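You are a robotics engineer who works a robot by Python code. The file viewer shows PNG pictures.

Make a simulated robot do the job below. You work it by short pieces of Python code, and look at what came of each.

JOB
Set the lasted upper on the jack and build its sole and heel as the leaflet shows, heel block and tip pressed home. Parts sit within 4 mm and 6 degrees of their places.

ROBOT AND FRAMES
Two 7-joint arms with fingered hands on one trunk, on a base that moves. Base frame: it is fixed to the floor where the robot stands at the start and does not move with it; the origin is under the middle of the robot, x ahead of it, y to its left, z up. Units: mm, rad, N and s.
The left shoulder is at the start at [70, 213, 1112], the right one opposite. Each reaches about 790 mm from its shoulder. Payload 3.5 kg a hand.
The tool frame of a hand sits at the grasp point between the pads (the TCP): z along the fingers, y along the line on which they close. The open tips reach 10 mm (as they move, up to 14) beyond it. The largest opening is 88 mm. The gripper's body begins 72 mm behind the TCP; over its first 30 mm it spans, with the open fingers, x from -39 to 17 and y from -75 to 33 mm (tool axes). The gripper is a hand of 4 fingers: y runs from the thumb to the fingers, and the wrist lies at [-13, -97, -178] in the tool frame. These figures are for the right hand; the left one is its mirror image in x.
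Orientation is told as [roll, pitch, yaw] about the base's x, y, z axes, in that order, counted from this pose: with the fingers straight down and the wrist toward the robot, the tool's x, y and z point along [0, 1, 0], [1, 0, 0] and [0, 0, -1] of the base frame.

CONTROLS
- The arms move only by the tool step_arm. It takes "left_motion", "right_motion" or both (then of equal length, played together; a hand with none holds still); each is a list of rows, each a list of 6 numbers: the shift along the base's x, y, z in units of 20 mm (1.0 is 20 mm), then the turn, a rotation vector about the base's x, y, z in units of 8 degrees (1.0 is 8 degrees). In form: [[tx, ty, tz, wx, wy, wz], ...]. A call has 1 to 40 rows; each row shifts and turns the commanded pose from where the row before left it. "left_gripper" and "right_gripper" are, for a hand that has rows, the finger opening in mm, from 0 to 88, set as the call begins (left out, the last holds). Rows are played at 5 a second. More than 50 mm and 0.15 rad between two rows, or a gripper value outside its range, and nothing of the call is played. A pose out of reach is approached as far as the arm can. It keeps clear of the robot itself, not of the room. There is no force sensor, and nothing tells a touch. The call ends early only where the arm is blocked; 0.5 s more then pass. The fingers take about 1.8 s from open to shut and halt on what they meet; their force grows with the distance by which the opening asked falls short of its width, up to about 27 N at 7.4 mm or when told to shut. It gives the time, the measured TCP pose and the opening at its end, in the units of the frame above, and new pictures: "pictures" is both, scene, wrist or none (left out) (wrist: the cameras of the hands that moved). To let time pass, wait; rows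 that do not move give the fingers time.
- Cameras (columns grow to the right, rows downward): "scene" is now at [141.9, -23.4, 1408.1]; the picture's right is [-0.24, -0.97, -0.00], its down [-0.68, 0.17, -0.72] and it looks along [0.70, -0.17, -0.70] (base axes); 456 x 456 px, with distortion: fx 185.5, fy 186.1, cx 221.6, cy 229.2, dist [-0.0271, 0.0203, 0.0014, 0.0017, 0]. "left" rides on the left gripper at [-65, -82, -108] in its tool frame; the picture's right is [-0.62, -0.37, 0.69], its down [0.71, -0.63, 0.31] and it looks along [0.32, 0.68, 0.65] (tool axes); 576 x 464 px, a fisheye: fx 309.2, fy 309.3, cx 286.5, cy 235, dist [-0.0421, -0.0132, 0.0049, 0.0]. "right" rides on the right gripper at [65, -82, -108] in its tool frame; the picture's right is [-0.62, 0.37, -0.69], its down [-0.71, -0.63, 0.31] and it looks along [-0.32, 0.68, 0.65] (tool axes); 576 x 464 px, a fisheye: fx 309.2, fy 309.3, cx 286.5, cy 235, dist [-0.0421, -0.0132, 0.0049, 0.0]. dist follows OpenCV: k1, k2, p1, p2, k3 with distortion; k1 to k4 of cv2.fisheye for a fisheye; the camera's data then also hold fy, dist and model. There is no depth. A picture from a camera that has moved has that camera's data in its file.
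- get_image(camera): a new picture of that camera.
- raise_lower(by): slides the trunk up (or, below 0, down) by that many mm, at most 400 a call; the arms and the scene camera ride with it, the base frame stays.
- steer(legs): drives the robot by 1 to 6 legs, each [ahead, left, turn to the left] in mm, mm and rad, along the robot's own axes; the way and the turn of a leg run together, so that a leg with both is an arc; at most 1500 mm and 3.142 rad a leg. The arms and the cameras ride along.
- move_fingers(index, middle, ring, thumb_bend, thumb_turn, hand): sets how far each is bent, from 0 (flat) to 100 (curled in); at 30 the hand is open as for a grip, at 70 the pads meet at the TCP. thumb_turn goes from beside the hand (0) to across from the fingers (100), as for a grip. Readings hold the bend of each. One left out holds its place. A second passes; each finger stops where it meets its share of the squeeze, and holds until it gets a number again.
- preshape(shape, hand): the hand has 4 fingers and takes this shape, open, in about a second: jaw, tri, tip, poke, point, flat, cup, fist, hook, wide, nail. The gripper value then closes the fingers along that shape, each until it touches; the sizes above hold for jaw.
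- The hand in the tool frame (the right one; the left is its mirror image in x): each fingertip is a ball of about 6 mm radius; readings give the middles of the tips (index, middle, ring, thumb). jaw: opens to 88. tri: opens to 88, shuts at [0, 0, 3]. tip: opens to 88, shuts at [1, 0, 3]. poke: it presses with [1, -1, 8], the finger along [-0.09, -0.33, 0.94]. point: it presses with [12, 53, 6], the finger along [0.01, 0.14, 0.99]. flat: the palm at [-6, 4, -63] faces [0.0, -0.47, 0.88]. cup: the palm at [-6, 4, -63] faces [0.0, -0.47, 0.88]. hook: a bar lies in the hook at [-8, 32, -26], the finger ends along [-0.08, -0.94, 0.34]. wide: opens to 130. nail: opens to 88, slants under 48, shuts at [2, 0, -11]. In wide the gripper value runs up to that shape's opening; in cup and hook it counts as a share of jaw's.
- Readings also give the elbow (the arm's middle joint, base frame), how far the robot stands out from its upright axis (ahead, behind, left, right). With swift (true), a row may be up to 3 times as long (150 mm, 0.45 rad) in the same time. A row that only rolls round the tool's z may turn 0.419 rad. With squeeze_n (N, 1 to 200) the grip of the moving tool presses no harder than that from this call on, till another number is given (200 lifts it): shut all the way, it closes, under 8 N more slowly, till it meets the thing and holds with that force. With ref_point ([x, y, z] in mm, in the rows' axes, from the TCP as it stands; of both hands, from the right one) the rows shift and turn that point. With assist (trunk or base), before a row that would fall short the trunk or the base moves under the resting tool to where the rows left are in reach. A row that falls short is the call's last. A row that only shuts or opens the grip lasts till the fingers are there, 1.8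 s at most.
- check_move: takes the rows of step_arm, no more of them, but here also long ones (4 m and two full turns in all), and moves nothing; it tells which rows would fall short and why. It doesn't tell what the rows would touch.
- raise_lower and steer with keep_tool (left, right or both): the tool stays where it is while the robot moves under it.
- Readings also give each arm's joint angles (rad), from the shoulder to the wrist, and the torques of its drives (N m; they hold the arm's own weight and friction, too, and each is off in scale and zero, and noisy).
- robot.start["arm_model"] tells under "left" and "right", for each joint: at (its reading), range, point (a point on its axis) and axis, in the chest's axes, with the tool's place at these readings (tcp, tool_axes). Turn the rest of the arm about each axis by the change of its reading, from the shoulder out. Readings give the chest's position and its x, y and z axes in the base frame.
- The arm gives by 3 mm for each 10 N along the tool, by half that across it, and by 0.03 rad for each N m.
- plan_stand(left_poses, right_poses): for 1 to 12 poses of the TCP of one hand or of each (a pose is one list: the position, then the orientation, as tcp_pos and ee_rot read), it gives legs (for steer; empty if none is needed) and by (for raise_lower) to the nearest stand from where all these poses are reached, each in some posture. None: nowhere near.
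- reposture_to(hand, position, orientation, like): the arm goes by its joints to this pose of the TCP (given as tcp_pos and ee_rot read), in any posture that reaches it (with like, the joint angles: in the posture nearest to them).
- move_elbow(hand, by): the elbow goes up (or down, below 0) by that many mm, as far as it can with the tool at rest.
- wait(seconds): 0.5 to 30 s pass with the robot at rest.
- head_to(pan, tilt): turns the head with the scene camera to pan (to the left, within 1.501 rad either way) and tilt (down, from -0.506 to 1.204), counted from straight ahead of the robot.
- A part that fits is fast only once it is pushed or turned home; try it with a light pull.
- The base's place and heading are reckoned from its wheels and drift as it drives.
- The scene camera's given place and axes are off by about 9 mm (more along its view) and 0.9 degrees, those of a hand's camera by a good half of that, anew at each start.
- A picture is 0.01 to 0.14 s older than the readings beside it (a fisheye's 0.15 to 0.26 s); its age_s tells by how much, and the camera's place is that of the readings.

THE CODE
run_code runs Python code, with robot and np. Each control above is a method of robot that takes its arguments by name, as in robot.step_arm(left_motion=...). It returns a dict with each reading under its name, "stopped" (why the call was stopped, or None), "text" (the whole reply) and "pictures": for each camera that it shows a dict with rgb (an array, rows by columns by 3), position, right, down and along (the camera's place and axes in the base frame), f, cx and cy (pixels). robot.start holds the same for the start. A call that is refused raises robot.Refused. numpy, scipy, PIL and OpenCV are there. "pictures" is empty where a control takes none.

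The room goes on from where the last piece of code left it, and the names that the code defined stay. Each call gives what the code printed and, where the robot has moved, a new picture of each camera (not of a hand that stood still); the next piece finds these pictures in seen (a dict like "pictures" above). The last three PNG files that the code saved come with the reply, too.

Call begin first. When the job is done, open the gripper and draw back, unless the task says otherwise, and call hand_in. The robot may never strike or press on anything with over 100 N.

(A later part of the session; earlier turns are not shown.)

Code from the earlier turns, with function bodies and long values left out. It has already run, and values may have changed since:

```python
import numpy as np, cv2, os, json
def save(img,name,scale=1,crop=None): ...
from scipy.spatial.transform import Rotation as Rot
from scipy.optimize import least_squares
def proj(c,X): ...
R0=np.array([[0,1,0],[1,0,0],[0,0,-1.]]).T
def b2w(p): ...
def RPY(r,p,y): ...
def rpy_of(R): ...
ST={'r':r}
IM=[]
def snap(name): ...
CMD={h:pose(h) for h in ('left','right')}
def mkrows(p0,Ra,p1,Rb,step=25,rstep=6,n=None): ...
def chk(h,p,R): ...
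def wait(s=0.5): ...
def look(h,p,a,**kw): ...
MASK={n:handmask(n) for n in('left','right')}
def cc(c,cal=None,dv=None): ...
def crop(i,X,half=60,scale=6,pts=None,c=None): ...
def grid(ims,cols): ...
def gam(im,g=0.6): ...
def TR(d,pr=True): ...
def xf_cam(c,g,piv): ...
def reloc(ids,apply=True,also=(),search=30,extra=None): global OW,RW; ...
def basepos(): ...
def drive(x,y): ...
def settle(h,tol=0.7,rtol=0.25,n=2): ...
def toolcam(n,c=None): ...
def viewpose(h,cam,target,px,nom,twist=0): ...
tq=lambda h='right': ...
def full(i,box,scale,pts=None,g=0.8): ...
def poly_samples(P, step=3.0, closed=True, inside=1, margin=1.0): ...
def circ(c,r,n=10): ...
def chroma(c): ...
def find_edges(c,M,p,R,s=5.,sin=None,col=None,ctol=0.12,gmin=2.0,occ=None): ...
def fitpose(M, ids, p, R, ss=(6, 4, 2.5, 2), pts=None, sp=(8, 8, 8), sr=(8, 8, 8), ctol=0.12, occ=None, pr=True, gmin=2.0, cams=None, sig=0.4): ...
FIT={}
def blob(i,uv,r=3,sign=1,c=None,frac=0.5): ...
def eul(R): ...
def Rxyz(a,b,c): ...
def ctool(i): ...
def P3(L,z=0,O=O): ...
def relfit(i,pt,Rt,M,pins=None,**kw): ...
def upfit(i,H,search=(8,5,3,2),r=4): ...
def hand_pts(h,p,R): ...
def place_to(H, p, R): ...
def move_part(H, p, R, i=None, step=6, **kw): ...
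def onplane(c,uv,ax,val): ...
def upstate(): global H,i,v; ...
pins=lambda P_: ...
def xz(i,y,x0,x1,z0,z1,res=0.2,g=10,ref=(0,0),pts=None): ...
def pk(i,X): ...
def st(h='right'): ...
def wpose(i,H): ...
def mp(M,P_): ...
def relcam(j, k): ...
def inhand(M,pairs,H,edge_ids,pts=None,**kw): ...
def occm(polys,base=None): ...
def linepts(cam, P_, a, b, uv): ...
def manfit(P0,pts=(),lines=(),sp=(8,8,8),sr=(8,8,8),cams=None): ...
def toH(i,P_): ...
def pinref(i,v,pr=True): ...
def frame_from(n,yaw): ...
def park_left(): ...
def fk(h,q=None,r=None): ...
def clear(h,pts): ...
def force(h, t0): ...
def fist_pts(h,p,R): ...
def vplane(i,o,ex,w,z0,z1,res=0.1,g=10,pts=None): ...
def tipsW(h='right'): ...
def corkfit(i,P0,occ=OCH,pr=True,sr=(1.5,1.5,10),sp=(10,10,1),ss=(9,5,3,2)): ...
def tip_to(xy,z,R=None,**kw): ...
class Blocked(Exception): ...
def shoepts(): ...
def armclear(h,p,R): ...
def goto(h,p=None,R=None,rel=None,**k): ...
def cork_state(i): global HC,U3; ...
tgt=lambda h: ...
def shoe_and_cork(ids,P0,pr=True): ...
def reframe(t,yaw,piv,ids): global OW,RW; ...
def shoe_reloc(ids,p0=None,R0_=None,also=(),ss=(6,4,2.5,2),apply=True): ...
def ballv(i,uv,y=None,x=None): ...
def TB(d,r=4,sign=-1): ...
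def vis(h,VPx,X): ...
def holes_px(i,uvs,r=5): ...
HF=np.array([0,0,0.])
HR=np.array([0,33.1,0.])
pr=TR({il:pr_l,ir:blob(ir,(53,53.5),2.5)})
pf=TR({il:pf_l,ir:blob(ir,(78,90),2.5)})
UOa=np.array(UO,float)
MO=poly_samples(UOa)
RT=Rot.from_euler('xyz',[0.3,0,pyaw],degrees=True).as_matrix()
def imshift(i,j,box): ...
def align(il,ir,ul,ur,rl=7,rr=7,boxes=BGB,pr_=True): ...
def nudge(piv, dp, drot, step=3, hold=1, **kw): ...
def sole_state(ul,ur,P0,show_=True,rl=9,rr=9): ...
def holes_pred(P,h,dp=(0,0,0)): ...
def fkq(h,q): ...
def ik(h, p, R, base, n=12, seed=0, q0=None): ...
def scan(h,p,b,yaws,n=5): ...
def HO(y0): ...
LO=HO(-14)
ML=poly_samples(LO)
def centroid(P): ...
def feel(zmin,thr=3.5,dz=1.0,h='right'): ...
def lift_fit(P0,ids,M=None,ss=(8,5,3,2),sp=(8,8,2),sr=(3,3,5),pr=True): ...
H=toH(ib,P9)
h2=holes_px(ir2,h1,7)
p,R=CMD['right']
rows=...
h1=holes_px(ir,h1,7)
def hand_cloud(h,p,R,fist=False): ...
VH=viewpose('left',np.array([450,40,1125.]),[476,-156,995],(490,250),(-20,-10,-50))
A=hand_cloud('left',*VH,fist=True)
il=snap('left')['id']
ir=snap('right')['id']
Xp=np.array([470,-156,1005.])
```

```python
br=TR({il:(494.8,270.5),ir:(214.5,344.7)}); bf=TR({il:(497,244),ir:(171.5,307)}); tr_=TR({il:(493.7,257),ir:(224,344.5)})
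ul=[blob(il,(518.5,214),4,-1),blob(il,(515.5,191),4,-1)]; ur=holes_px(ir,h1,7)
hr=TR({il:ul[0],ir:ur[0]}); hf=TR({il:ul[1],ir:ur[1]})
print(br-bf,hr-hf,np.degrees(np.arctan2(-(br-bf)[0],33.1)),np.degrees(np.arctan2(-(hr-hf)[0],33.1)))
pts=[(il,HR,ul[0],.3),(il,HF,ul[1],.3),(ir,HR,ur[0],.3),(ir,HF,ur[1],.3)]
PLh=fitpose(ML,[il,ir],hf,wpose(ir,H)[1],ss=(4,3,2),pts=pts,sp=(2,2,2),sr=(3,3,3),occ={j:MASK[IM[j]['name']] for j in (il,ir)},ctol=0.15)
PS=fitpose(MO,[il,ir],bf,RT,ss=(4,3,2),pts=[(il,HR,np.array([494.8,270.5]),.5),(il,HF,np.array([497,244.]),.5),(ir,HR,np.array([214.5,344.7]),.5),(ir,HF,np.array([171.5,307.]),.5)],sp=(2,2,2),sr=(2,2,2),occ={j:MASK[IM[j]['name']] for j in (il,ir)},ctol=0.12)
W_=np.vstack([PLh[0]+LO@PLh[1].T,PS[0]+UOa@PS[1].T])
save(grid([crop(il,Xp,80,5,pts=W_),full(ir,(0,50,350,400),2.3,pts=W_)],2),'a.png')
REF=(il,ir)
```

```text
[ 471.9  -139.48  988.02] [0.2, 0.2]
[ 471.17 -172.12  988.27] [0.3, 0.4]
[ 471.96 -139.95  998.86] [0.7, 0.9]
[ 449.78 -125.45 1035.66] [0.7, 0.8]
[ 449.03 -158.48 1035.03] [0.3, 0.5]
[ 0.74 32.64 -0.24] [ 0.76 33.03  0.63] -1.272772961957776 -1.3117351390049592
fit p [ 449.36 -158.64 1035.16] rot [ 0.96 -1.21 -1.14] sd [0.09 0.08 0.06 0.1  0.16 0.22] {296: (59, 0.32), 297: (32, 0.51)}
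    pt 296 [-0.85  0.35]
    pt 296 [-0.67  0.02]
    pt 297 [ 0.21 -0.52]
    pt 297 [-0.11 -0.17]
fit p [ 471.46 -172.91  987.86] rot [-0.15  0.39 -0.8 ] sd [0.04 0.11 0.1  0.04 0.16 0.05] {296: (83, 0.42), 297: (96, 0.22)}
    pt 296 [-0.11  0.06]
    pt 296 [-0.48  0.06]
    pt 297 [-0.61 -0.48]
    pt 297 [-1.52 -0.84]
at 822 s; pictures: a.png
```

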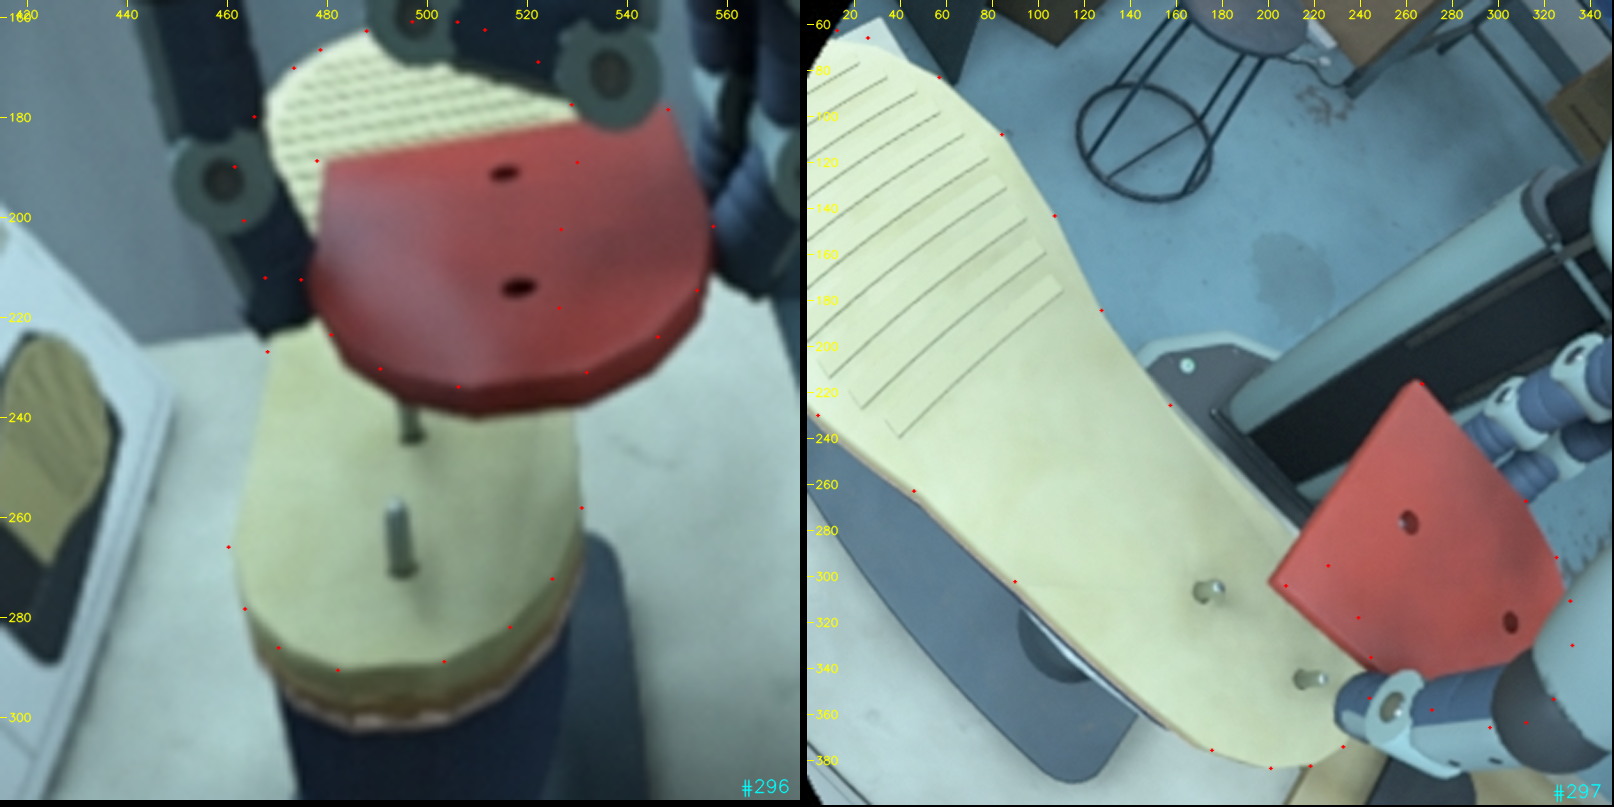

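```python
PINS=np.array([[471.95,-139.8,998.9],[471.2,-172.9,998.9]])
def base_fit(M,i,P,occ=None,pr=False):
    return fitpose(M,[i],*P,ss=(4,2.5,2),sp=(2,2,2),sr=(.05,.05,.05),occ={i:MASK[IM[i]['name']] if occ is None else occ},ctol=0.12,pr=pr)
def part_mask(i,Ppart,out,th,extra=None):
    c=cc(i); W_=Ppart[0]+out@Ppart[1].T; uv=np.vstack([proj(c,W_),proj(c,W_+Ppart[1]@[0,0,-th])]); hull=cv2.convexHull(uv.astype(np.float32))[:,0]
    m=occm([hull],MASK[IM[i]['name']]); return cv2.erode(m,np.ones((7,7),np.uint8))
def set_ref(il,ir,Ppart,out,th,Mb,Pb,boxes):
    global RF
    RF=dict(il=il,ir=ir,M=Mb,P=Pb,out=out,th=th,boxes=boxes,H=toH(ir,Ppart))
    RF['Pr']=base_fit(Mb,ir,Pb,part_mask(ir,Ppart,out,th))
def rel_state(ur,feat=(HR,HF),sign=-1,rl=4,rr=7):
    il=snap('left')['id']; ir=snap('right')['id']; Pp=wpose(ir,RF['H'])
    Pr=base_fit(RF['M'],ir,RF['Pr'],part_mask(ir,Pp,RF['out'],RF['th'])); d=Pr[0]-RF['Pr'][0]
    s=np.nanmedian([imshift(RF['il'],il,b) for b in RF['boxes']],0)
    cl=cc(RF['il']); cr=dict(cc(ir)); cr['position']=cr['position']-d
    ur=holes_px(ir,ur,rr); ul=[blob(il,proj(cl,Pp[0]-d+Pp[1]@X)+s,rl,sign) for X in feat]; out=[]
    for k in range(len(feat)):
        f=lambda X:np.r_[proj(cl,X)-(ul[k]-s),proj(cr,X)-ur[k]]
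        r=least_squares(f,Pp[0]+Pp[1]@feat[k]); out.append(r.x)
    out=np.array(out); e=PINS-out
    yaw=np.degrees(np.arctan2(-(PINS[0]-PINS[1])[0],33.1)-np.arctan2(-(out[0]-out[1])[0],33.1))
    print('pin-hole rear',e[0],'front',e[1],'yaw %.2f'%yaw,'| cam corr',d,'sd',FIT['sd'][:3],'bg',s.round(1),'res',r.fun.round(1),'ur',ur.round(1).tolist())
    return e,yaw,out,ur,il,ir
set_ref(*REF,PLh,LO,4,MO,PS,[(335,250,385,300),(340,310,405,380),(360,190,420,250),(455,330,545,405)])
mid=(hr+hf)/2; pm=PINS.mean(0)
nudge(mid,[pm[0]-mid[0],pm[1]-mid[1],-12],[-0.9,1.0,0],step=6,hold=0)
goto('right',rel=[0,0,1007.5-mid[2]+12],step=4,hold=1); wait(0.5)
e,yaw,out,ur,il,ir=rel_state(ur)
save(grid([crop(il,Xp,60,6,pts=PINS),full(ir,(100,150,350,400),2.9,pts=PINS)],2),'a.png')
```

```text
right at [ 471.62 -159.62 1023.9 ] rpy [  0.69  -0.74 179.  ] err [-0.55 -0.23  0.86] [ 0.23 -0.24  0.01] gap 54.3 t 824.0
right at [ 471.16 -159.34 1008.6 ] rpy [  0.69  -0.8  179.  ] err [-1.    0.05  1.41] [ 0.23 -0.19  0.01] gap 54.3 t 825.3
pin-hole rear [-0.12 -0.22 -8.79] front [-0.18 -0.28 -8.44] yaw -0.09 | cam corr [ 0.39  0.1  -0.24] sd [0.12 0.23 0.18] bg [ 0.1 -0. ] res [-0.4  0.4  0.1 -0.3] ur [[305.6, 320.5], [261.6, 276.6]]
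at 826 s; pictures: scene, right, a.png
```

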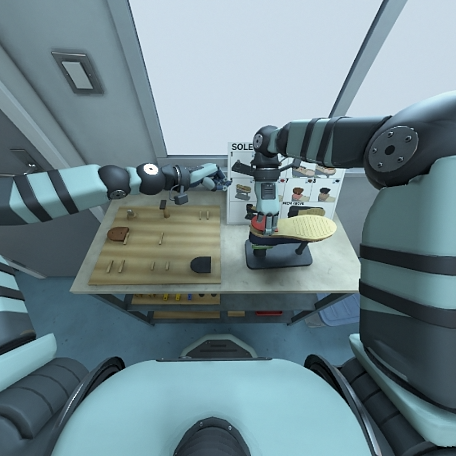

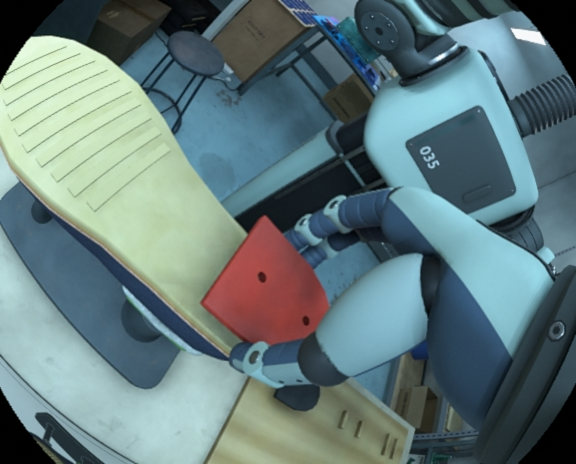

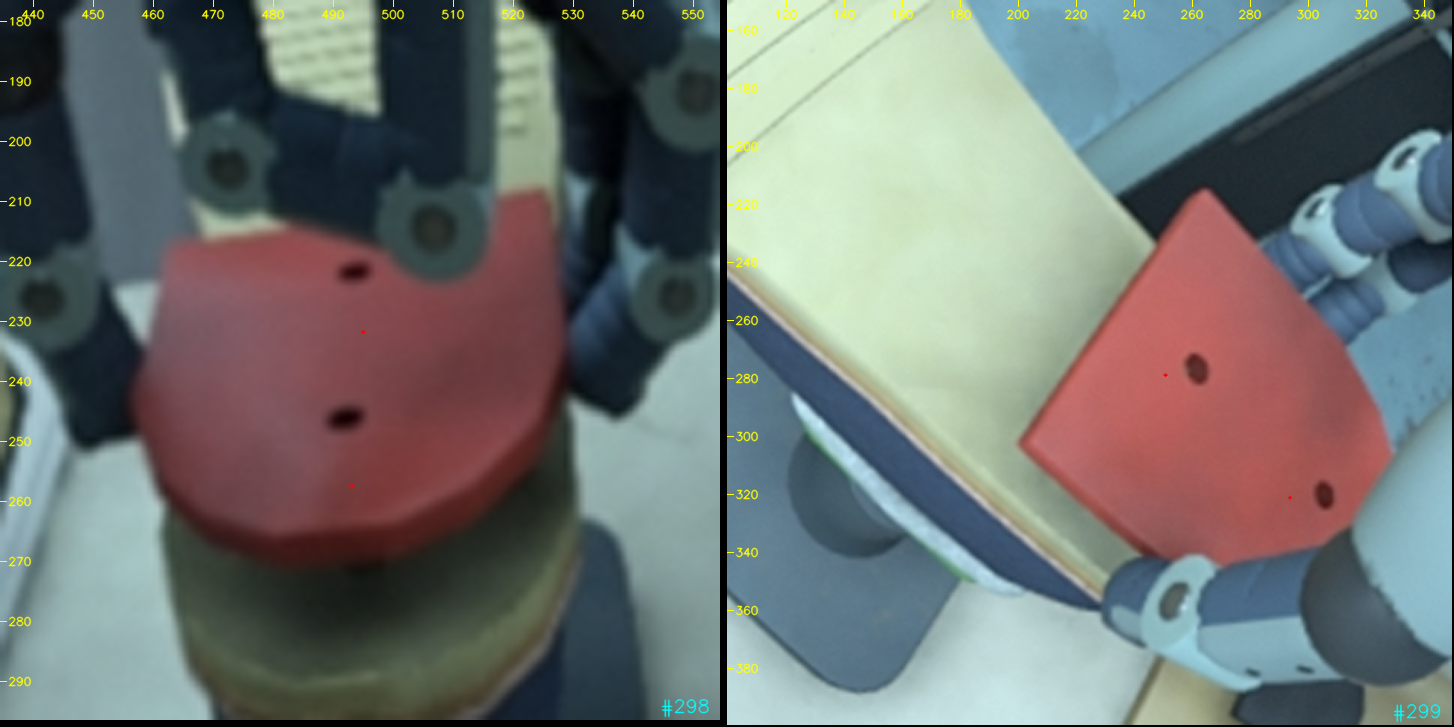

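```python
ur0=ur.copy(); ims=[]; t0=tq('right')
for dz in (-3,-3,-3):
    em=e[:,:2].mean(0)
    goto('right',rel=[*(np.clip(em,-1,1)*0.7),dz],step=1.5,hold=1,quiet=True); wait(0.5); print(force('right',t0))
    e,yaw,out,ur,il,ir=rel_state(ur)
    ims+=[crop(il,Xp,45,5),full(ir,(190,200,340,380),2.5)]
    if np.abs(e[:,:2]).max()>1.0 or np.abs(ur-ur0).max()>1.5: break
save(grid(ims[0::2]+ims[1::2],len(ims)//2),'a.png')
```

```text
[ 0.27 -0.08  0.48]
pin-hole rear [ 0.48  0.07 -5.46] front [ 0.42 -0.13 -5.13] yaw -0.11 | cam corr [-0.17 -0.21 -0.32] sd [0.12 0.23 0.18] bg [ 0.1 -0. ] res [-0.5  0.4  0.1 -0.3] ur [[305.6, 320.5], [261.6, 276.6]]
[ 0.3  -0.18  0.33]
pin-hole rear [-0.05 -0.13 -2.89] front [-0.01 -0.23 -2.55] yaw 0.07 | cam corr [-0.84  1.21 -0.81] sd [0.11 0.22 0.17] bg [ 0.1 -0. ] res [-0.5  0.4  0.1 -0.3] ur [[305.6, 320.5], [261.7, 276.4]]
[0.36 0.76 0.63]
pin-hole rear [-1.04  0.46 -0.86] front [-2.05  2.14 -3.18] yaw -1.74 | cam corr [-1.06  0.47  0.53] sd [0.11 0.23 0.18] bg [ 0.1 -0.1] res [-3.   2.5  0.8 -2. ] ur [[306.1, 320.3], [261.4, 275.8]]
at 830 s; pictures: scene, right, a.png
```

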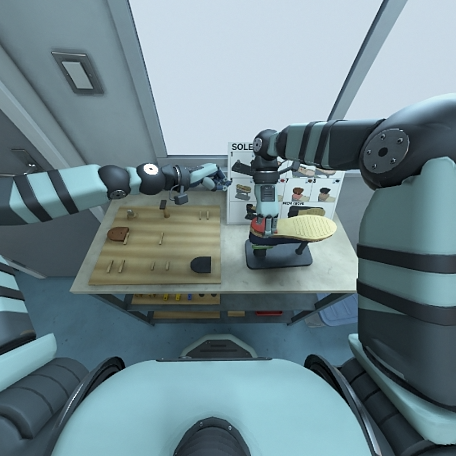

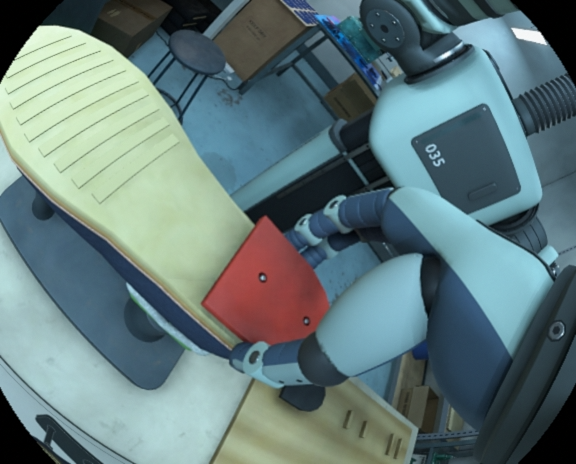

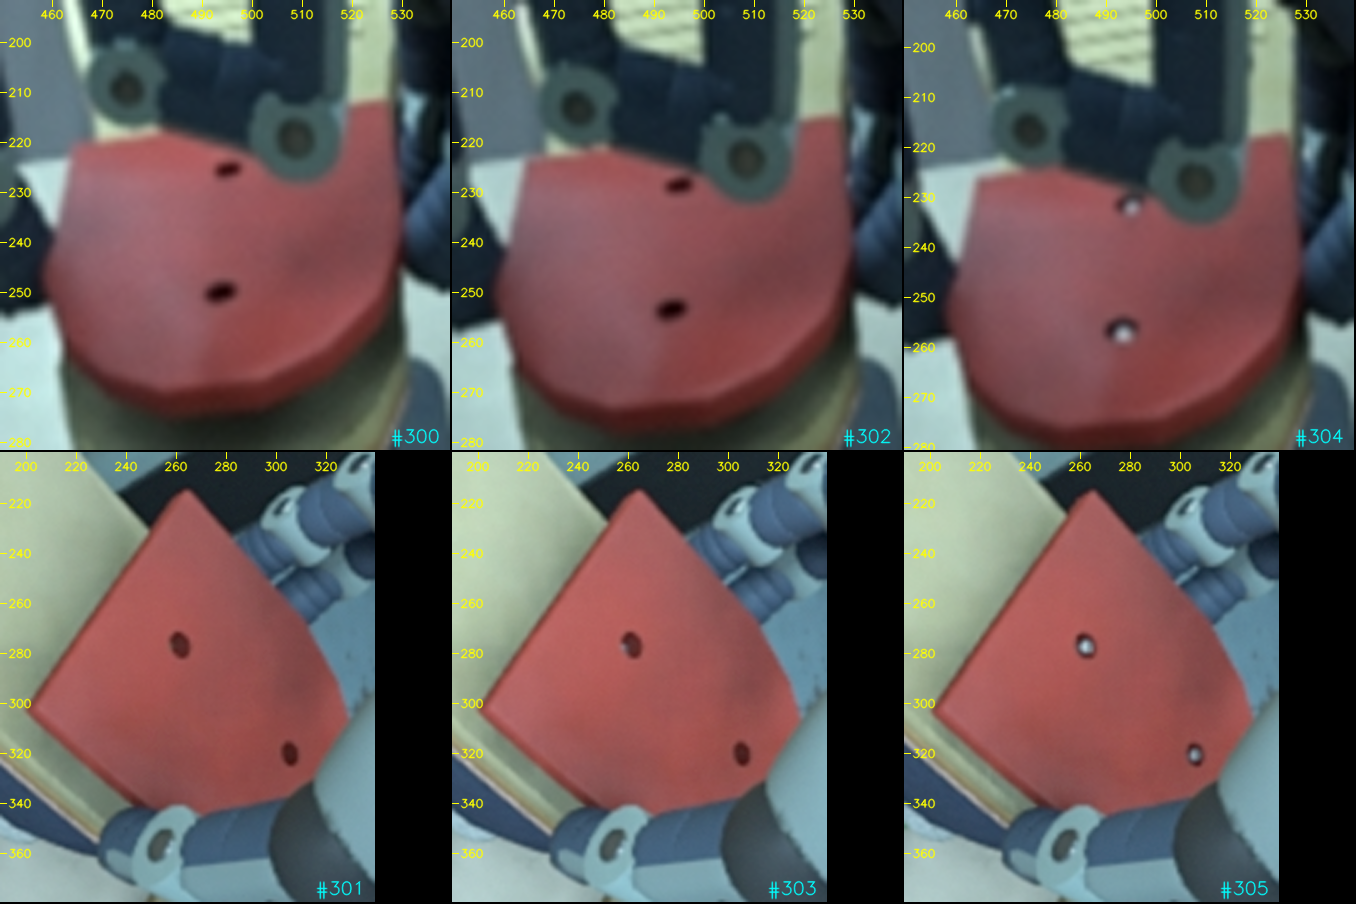

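```python
goto('right',rel=[0,0,-5.5],step=1.5,hold=1); print(force('right',t0))
goto('right',grip=76,hold=6)
goto('right',rel=[0,0,35],step=6,hold=1); wait(0.5)
il=snap('left')['id']; ir=snap('right')['id']
P=fitpose(ML,[il,ir],np.r_[PINS[1][:2],992.],RT,ss=(4,3,2),sp=(2,2,2),sr=(3,3,3),occ={j:MASK[IM[j]['name']] for j in (il,ir)},ctol=0.15)
save(grid([crop(il,Xp,55,7),full(ir,(100,200,320,420),3.5)],2),'a.png')
```

```text
right at [ 472.05 -160.61  993.9 ] rpy [  0.69  -0.8  179.  ] err [-0.3  -0.9   1.21] [ 0.23 -0.19  0.01] gap 53.9 t 831.5
[0.07 0.61 3.2 ]
right at [ 472.29 -160.45  993.1 ] rpy [  0.69  -0.8  179.  ] err [-0.07 -0.74  0.41] [ 0.23 -0.19  0.01] gap 75.3 t 834.1
right at [ 472.28 -158.72 1029.8 ] rpy [  0.69  -0.8  179.  ] err [-0.07  0.99  2.11] [ 0.23 -0.19  0.01] gap 75.3 t 835.7
fit p [ 471.73 -174.52  992.74] rot [-0.56 -0.23 -0.54] sd [0.08 0.06 0.07 0.12 0.2  0.19] {306: (65, 0.28), 307: (57, 0.4)}
at 836 s; pictures: scene, right, a.png
```

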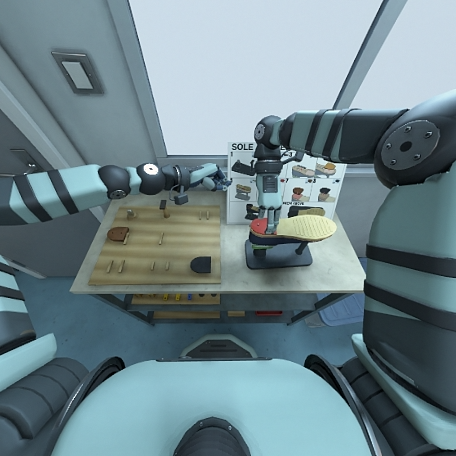

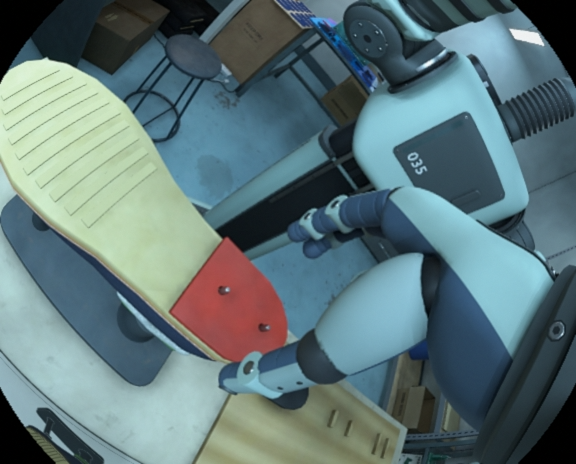

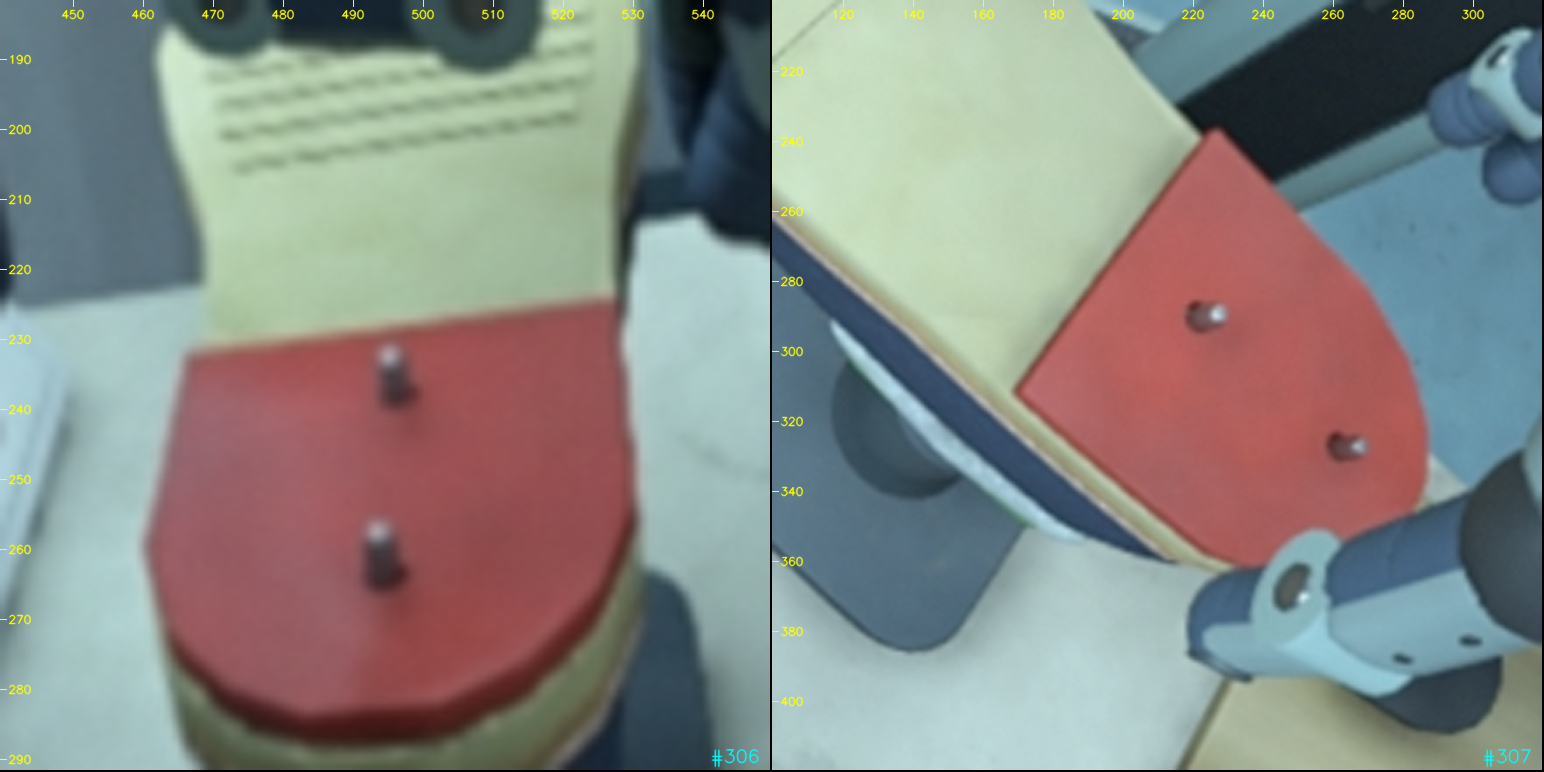

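```python
SHOETOP=[11,2]
goto('left',rel=[-20,60,30],quiet=True); park_left()
goto('right',[465,-150,1055],RPY(0,0,90),quiet=True); goto('right',[465,-150,1055],RPY(0,0,0),quiet=True)
r=drive(15,390)
goto('right',[520,280,1000],RPY(0,0,0),quiet=True)
ids=[]
for p,a in (([550,290,915],(0,0,0)),([565,330,900],(0,0,0)),([535,310,895],(0,-20,0))):
    i=look('right',p,a,quiet=True); ids.append(i)
print(ids)
save(grid([gam(crop(i,[560,353,835],75,4),.7) for i in ids if i is not None],3),'a.png')
```

```text
base [ 22.99 390.32  -0.01] stopped None
[308, 309, 310]
at 858 s; pictures: scene, right, left, a.png
```

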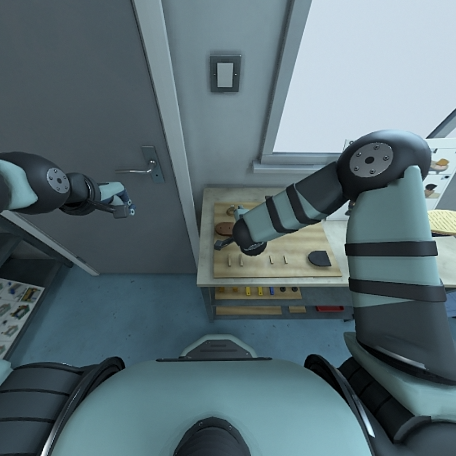

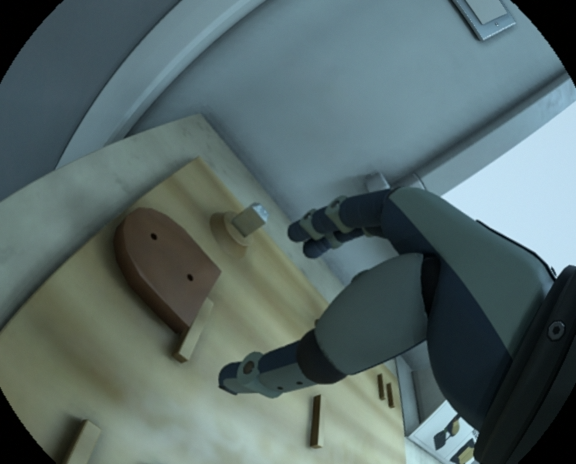

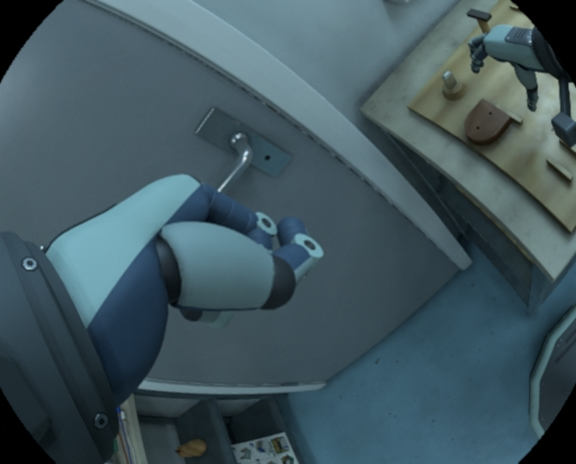

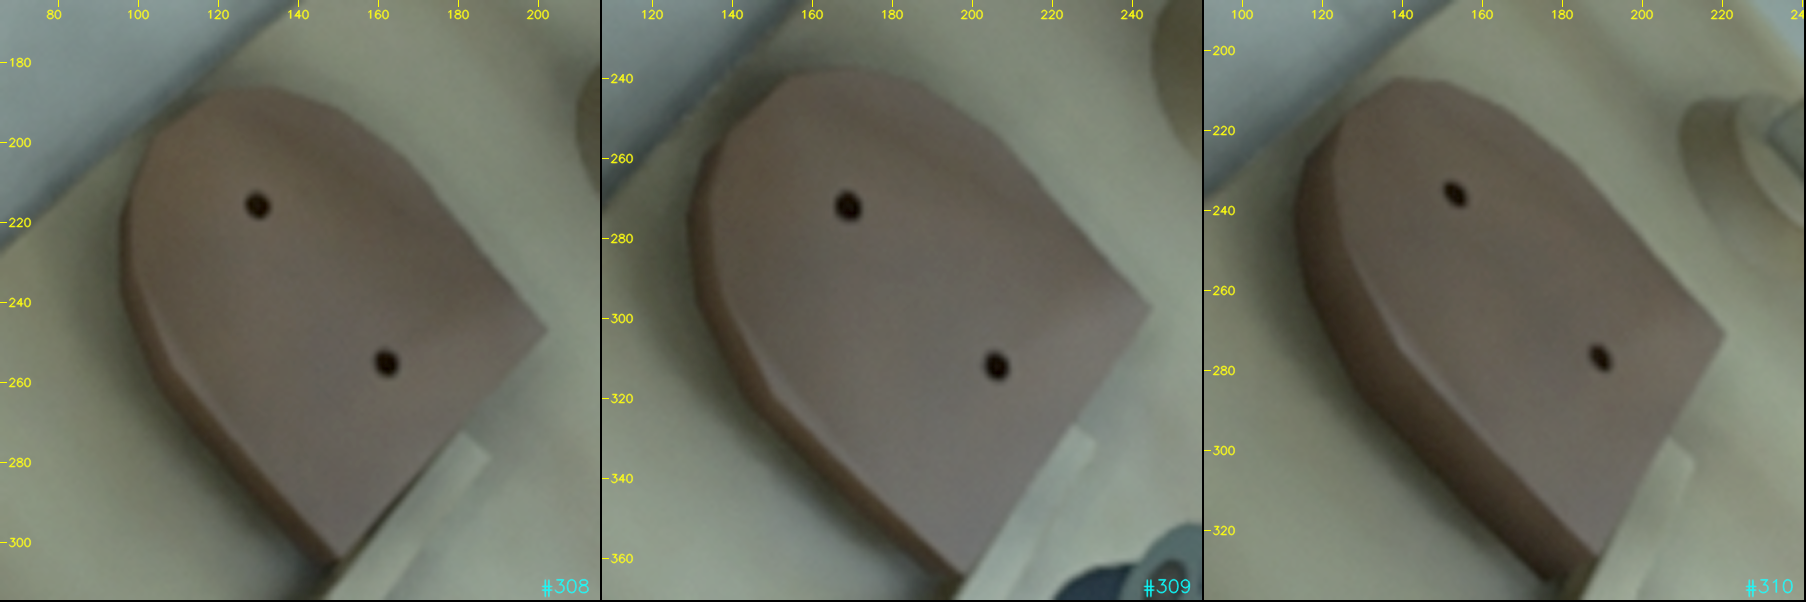

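```python
i1,i2,i3=ids
ub_r={i1:blob(i1,(130,216),6,-1),i2:blob(i2,(169,272),6,-1),i3:blob(i3,(153,236),6,-1)}
ub_f={i1:blob(i1,(162,255),6,-1),i2:blob(i2,(206,312),6,-1),i3:blob(i3,(189.5,277),6,-1)}
bk_r=TR(ub_r); bk_f=TR(ub_f); cA=TR({i1:(202.5,246.5),i2:(245.5,297.5),i3:(221.3,271)}); cB=TR({i1:(150.5,304),i2:(197.5,364.5),i3:(188.5,326.5)})
d=bk_r-bk_f; R_=Rot.from_euler('xyz',[0,0,np.arctan2(-d[0],d[1])]).as_matrix(); print((cA-bk_f)@R_,(cB-bk_f)@R_,np.linalg.norm(d))
pts=[(j,HF,ub_f[j],.4) for j in ids]+[(j,HR,ub_r[j],.4) for j in ids]
PB=fitpose(ML,ids,bk_f,R_,ss=(5,3,2),pts=pts,sp=(2,2,2),sr=(2,2,3),occ={j:MASK['right'] for j in ids},ctol=0.15)
Wl=PB[0]+LO@PB[1].T
save(grid([gam(crop(i,[560,353,835],75,5.5,pts=np.vstack([Wl,(Wl+[0,0,-14])[5:9]])),.7) for i in (i2,i3)],2),'a.png')
```

```text
[562.69 369.39 840.34] [1.1, 0.9, 0.8]
[560.63 336.43 840.16] [1.1, 1.0, 0.7]
[588.49 318.94 839.83] [0.8, 0.8, 0.4]
[531.06 322.58 838.94] [1.3, 1.4, 0.6]
[ 28.9  -15.71  -0.33] [-28.65 -15.67  -1.22] 33.02763347018356
fit p [559.72 336.11 841.43] rot [-1.52 -0.23 -4.52] sd [0.09 0.06 0.13 0.23 0.14 0.21] {308: (58, 1.06), 309: (67, 0.43), 310: (71, 0.37)}
    pt 308 [-0.81  0.61]
    pt 309 [1.59 0.76]
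    pt 310 [1.36 1.01]
    pt 308 [-1.01  0.31]
    pt 309 [0.94 0.19]
    pt 310 [0.62 1.25]
at 858 s; pictures: a.png
```

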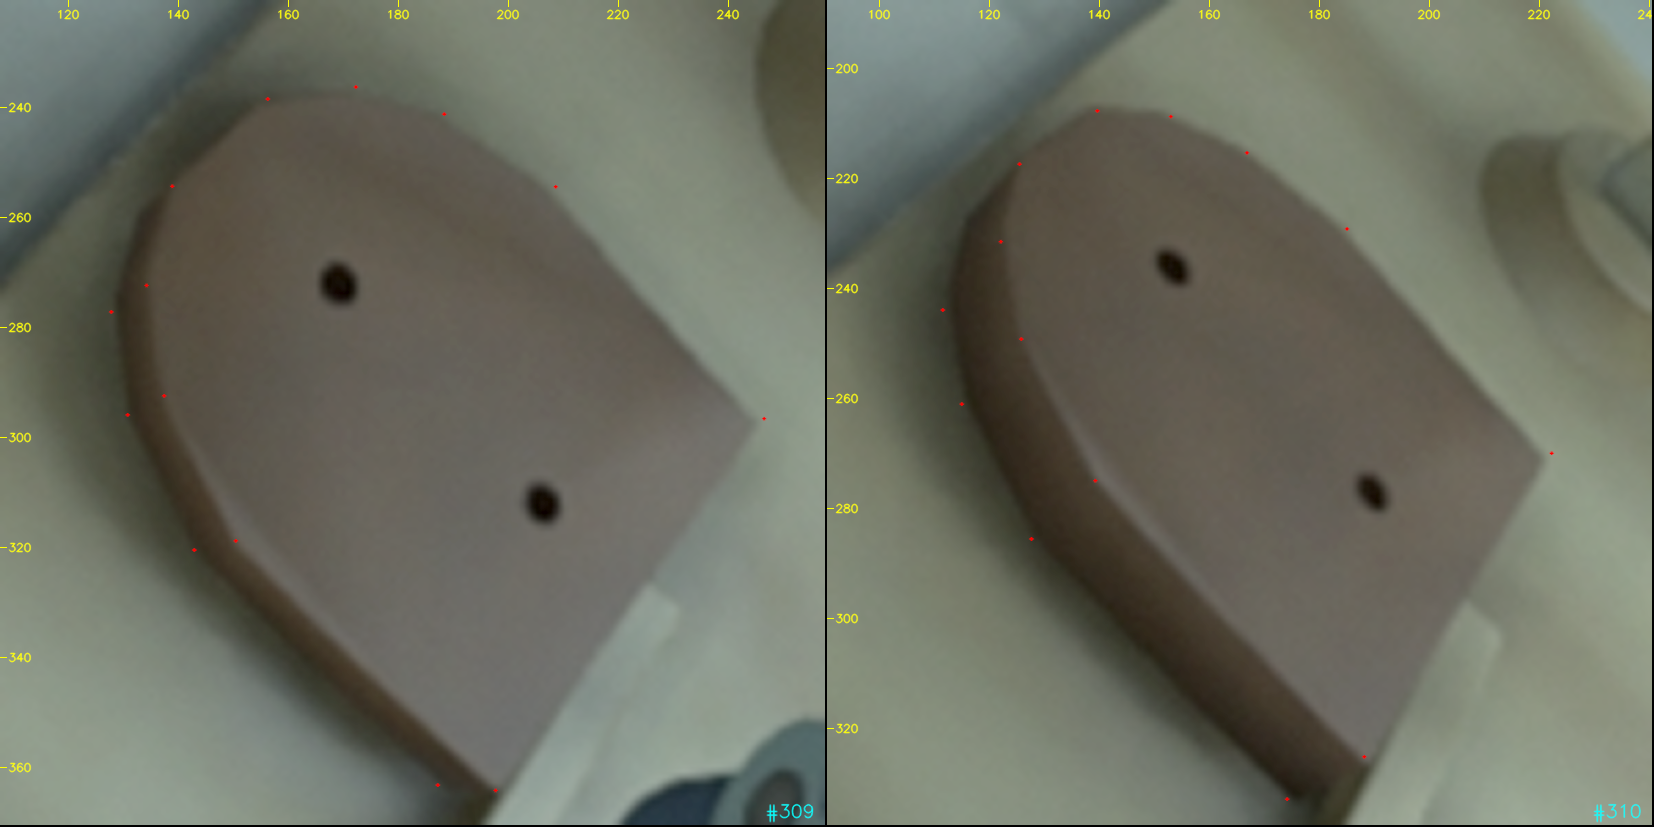

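```python
BO=HO(-15.3)*[0.99,1,1]; BO[[0,1,8,9],1]-=0.2; MB=poly_samples(BO)
PB=(np.r_[bk_f[:2],840.2],R_)
g=PB[0]+R_@[0.4,14.5,0]; print(g)
Rg=RPY(0,-0.8,-3.6)
goto('right',[g[0]+1,g[1]+1,875],Rg,grip=74,hold=1)
goto('right',[g[0]+1,g[1]+1,852],step=6,hold=1); wait(0.5)
ia=snap('right')['id']; P=lift_fit(PB,[ia],M=MB,sp=(3,3,1),sr=(1,1,3),ss=(5,3,2)); H=toH(ia,P); v=R0@(H[0]+H[1]@[0,14.5,0]); print('grip point from TCP',v,eul(R0@H[1]))
p,R=CMD['right']; dd=R@R0@(v-[-0.4,0,0])
goto('right',[p[0]+dd[0],p[1]+dd[1],843],step=3,hold=1)
log=feel(835,thr=2.5); zc=log[-1][1]; p,R=CMD['right']
goto('right',[p[0],p[1],zc+1.3],step=2,hold=1)
goto('right',grip=50,hold=8,squeeze_n=10); wait(1.0)
print(ST['r']['right_fingertips'],ST['r']['right_finger_gap'],ST['r']['right_bend'])
ib=snap('right')['id']
P9=lift_fit(P,[ib],M=MB,sp=(3,3,1),sr=(1,1,3),ss=(5,3,2)); H=toH(ib,P9); print('in hand',R0@H[0],eul(R0@H[1]))
save(grid([gam(full(i,(160,180,380,400),3.6),.7) for i in (ia,ib)],2),'a.png')
```

```text
[561.93 350.87 840.2 ]
right at [564.25 351.87 875.7 ] rpy [ 0.11 -0.86 -3.67] err [ 1.32 -0.01  0.7 ] [ 0.11 -0.07 -0.07] gap 73.8 t 860.6
right at [563.94 351.82 851.4 ] rpy [ 0.11 -0.86 -3.67] err [ 1.01 -0.05 -0.6 ] [ 0.11 -0.07 -0.07] gap 73.8 t 862.0
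fit p [560.4  333.73 841.31] rot [-0.24 -0.31 -3.62] sd [0.38 0.32 0.66 0.47 0.53 0.44] {311: (33, 0.13)}
grip point from TCP [ -1.99  -1.58 -12.53] [-0.33  0.6  -0.06]
right at [562.14 350.21 845.1 ] rpy [ 0.11 -0.86 -3.67] err [ 0.72 -0.17  2.1 ] [ 0.11 -0.07 -0.07] gap 73.8 t 863.7
[[842.0, 843.5, 0.3], [841.0, 842.2, -0.3], [840.0, 840.2, -0.9], [839.0, 839.4, -0.5], [838.0, 839.1, -1.4], [837.0, 839.3, -0.2], [836.0, 839.1, 3.8]]
right at [563.02 350.05 841.7 ] rpy [ 0.11 -0.86 -3.67] err [ 1.6  -0.33  1.3 ] [ 0.11 -0.07 -0.07] gap 74.4 t 868.3
right at [563.12 350.03 841.6 ] rpy [ 0.11 -0.86 -3.67] err [ 1.7  -0.35  1.2 ] [ 0.11 -0.07 -0.07] gap 53.8 t 871.1
[[6.9, 32.6, 3.0], [-7.2, 34.3, 3.5], [-19.9, -4.6, -55.2], [0.9, -31.4, 2.9]] 53.8 [45.0, 45.0, 100.0, 46.0, 99.0]
fit p [560.88 335.72 841.  ] rot [ 0.13  0.11 -3.47] sd [0.71 0.29 0.86 0.78 0.5  0.97] {312: (26, 0.21)}
in hand [ -0.69 -14.08   0.61] [0.02 1.05 0.09]
at 872 s; pictures: scene, right, a.png
```

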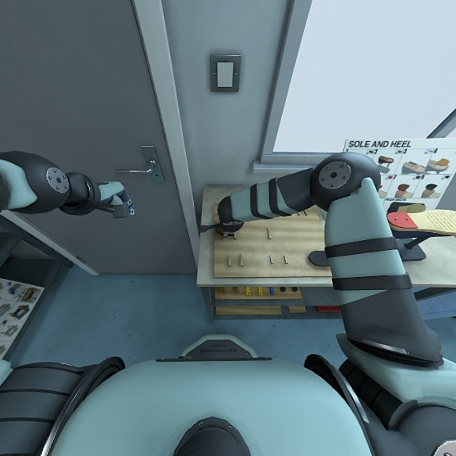

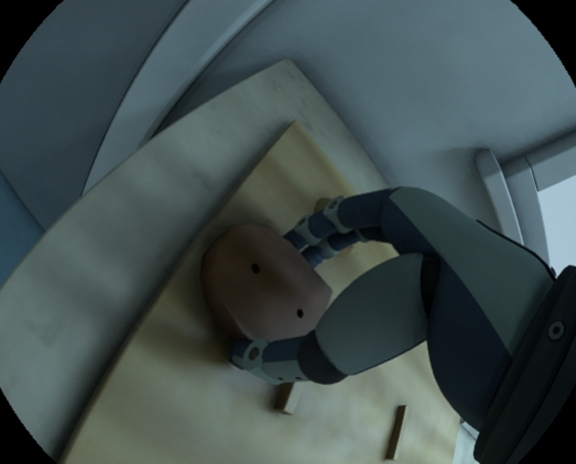

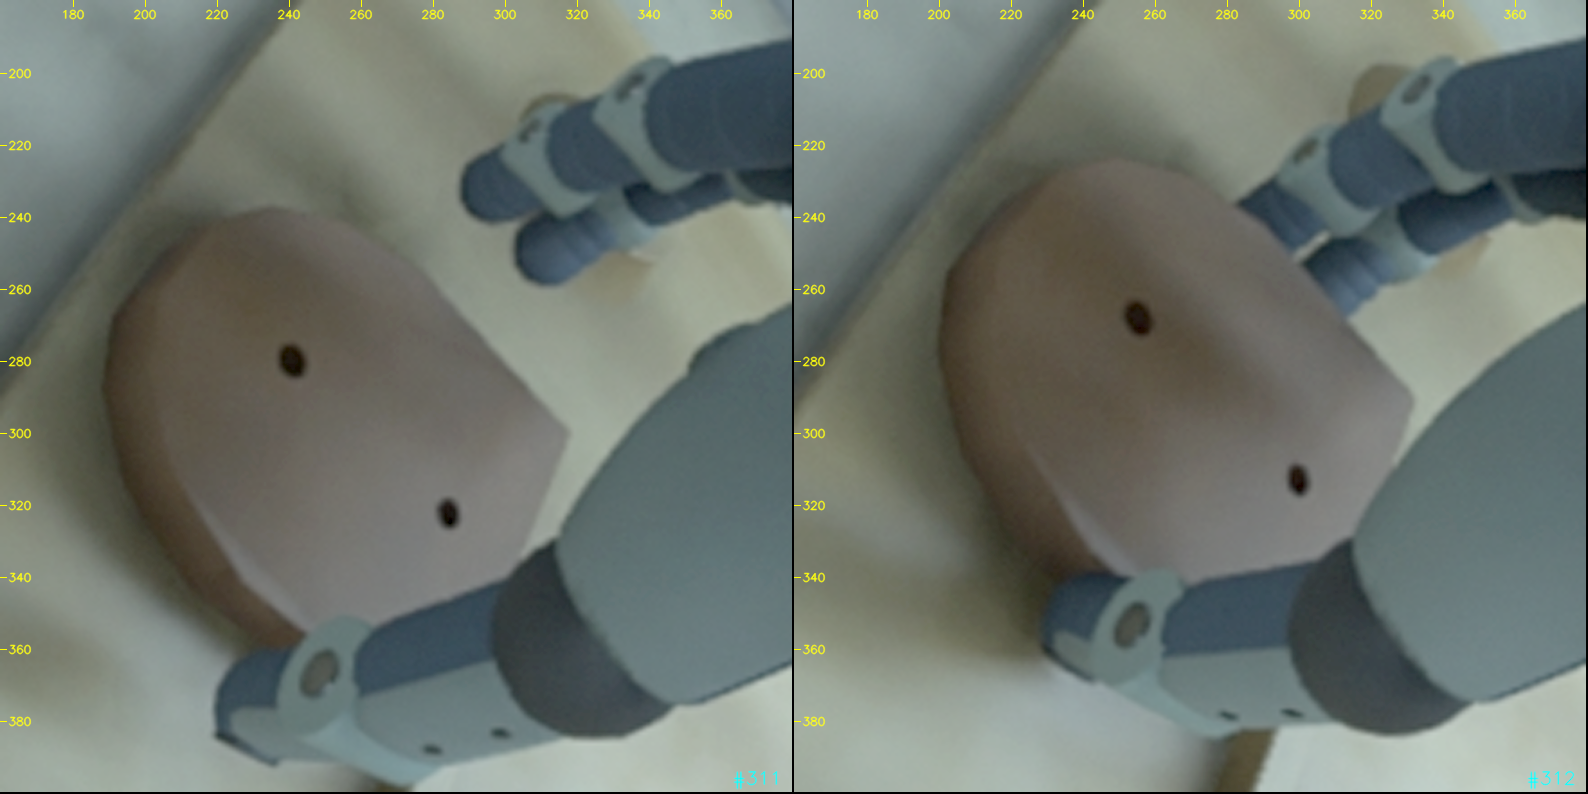

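```python
h0=holes_px(ib,[(255.5,268),(299.5,313)],6); print(h0.ravel())
goto('right',rel=[0,1,15],step=3,hold=1); wait(0.5)
ir=snap('right')['id']; h1=holes_px(ir,h0,7); print(h1.ravel(),ST['r']['right_finger_gap'],ST['r']['right_bend'])
wait(2.0); ir2=snap('right')['id']; h2=holes_px(ir2,h1,7); print(h2.ravel(),ST['r']['right_finger_gap'])
if np.abs(h2-h0).max()<2.5 and np.abs(h2-h1).max()<0.5:
    goto('right',rel=[-20,-10,50],step=10,quiet=True)
    goto('right',[470,280,1045],RPY(0,-0.8,-1),step=15,hold=1); wait(0.5)
    ir2=snap('right')['id']; h2=holes_px(ir2,h2,7); print(h2.ravel(),ST['r']['right_finger_gap'])
save(grid([gam(full(i,(160,180,380,400),3.6),.7) for i in (ir,ir2)],2),'a.png')
```

```text
[255.17 268.15 299.56 312.93]
right at [562.59 351.04 855.7 ] rpy [ 0.11 -0.86 -3.67] err [ 1.17 -0.34  0.3 ] [ 0.11 -0.07 -0.07] gap 53.8 t 873.9
[254.78 268.02 299.49 312.92] 53.8 [45.0, 45.0, 100.0, 46.0, 99.0]
[254.77 268.11 299.5  312.95] 53.8
right at [ 470.56  279.31 1044.7 ] rpy [ 0.   -0.92 -1.09] err [ 0.56 -0.69 -0.3 ] [-0.   -0.12 -0.09] gap 54.2 t 881.2
[254.23 268.34 299.13 313.7 ] 54.2
at 882 s; pictures: scene, right, a.png
```

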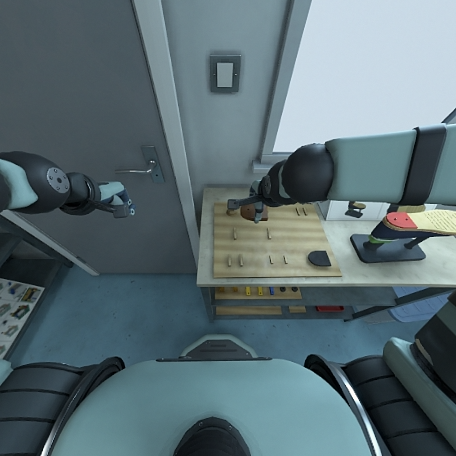

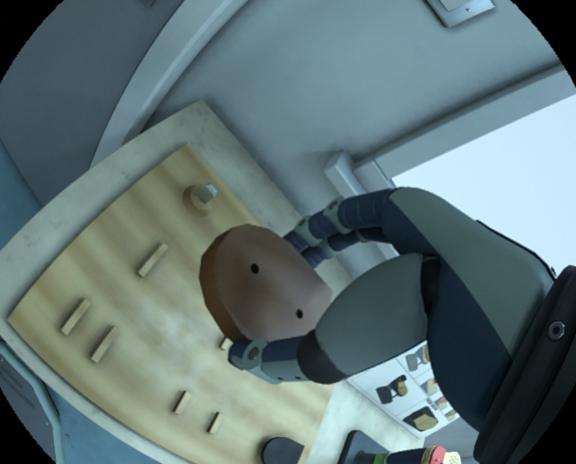

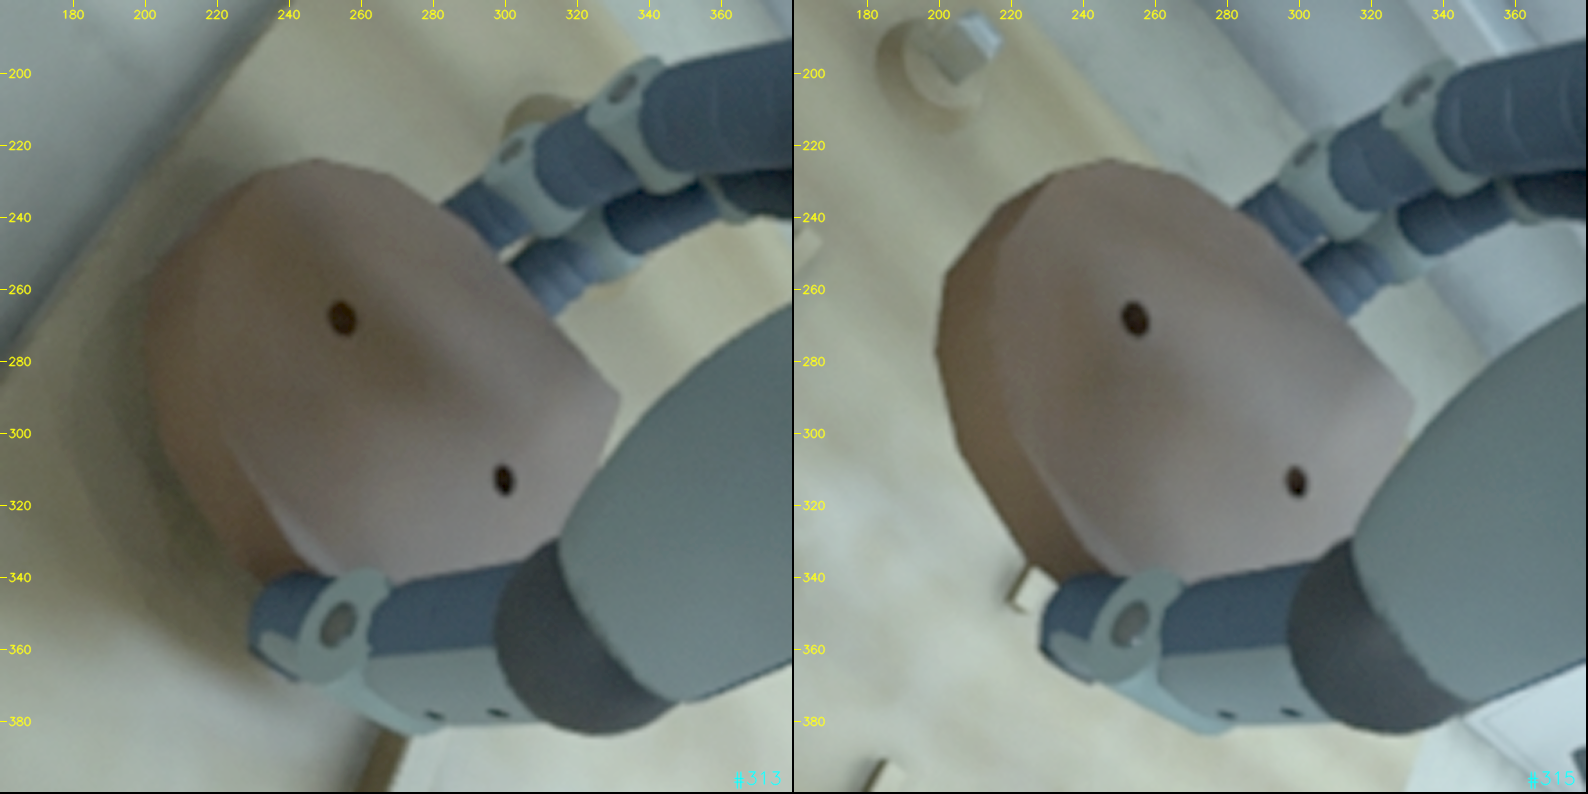

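```python
r=drive(5,-20)
Rg=RPY(0,-0.9,-1.2)
goto('right',[488,-178,1045],Rg,step=15,hold=1)
goto('left',VH[0]+[-20,60,30],VH[1],quiet=True); goto('left',VH[0],VH[1],step=12); wait(0.5)
il=snap('left')['id']; ir=snap('right')['id']; h1=holes_px(ir,h2,7); print(h1.ravel())
Xp=np.array([478,-160,1010.])
save(grid([gam(crop(il,Xp,80,5,pts=PINS),.8),gam(crop(ir,Xp,100,4,pts=PINS),.8)],2),'a.png')
```

```text
base [  1.54 -29.86  -0.02] stopped None
right at [ 488.81 -179.17 1044.  ] rpy [ 0.17 -0.86 -1.2 ] err [ 0.81 -1.17 -1.  ] [ 0.17  0.04 -0.  ] gap 54.2 t 886.8
left at [ 550.78  -46.46 1057.2 ] rpy [-29.56 -28.53 -40.74] err [-0.58  0.7  -0.81] [ 0.19  0.08 -0.04] gap 0.1 t 891.9
[254.58 268.9  299.43 313.59]
at 892 s; pictures: scene, right, left, a.png
```

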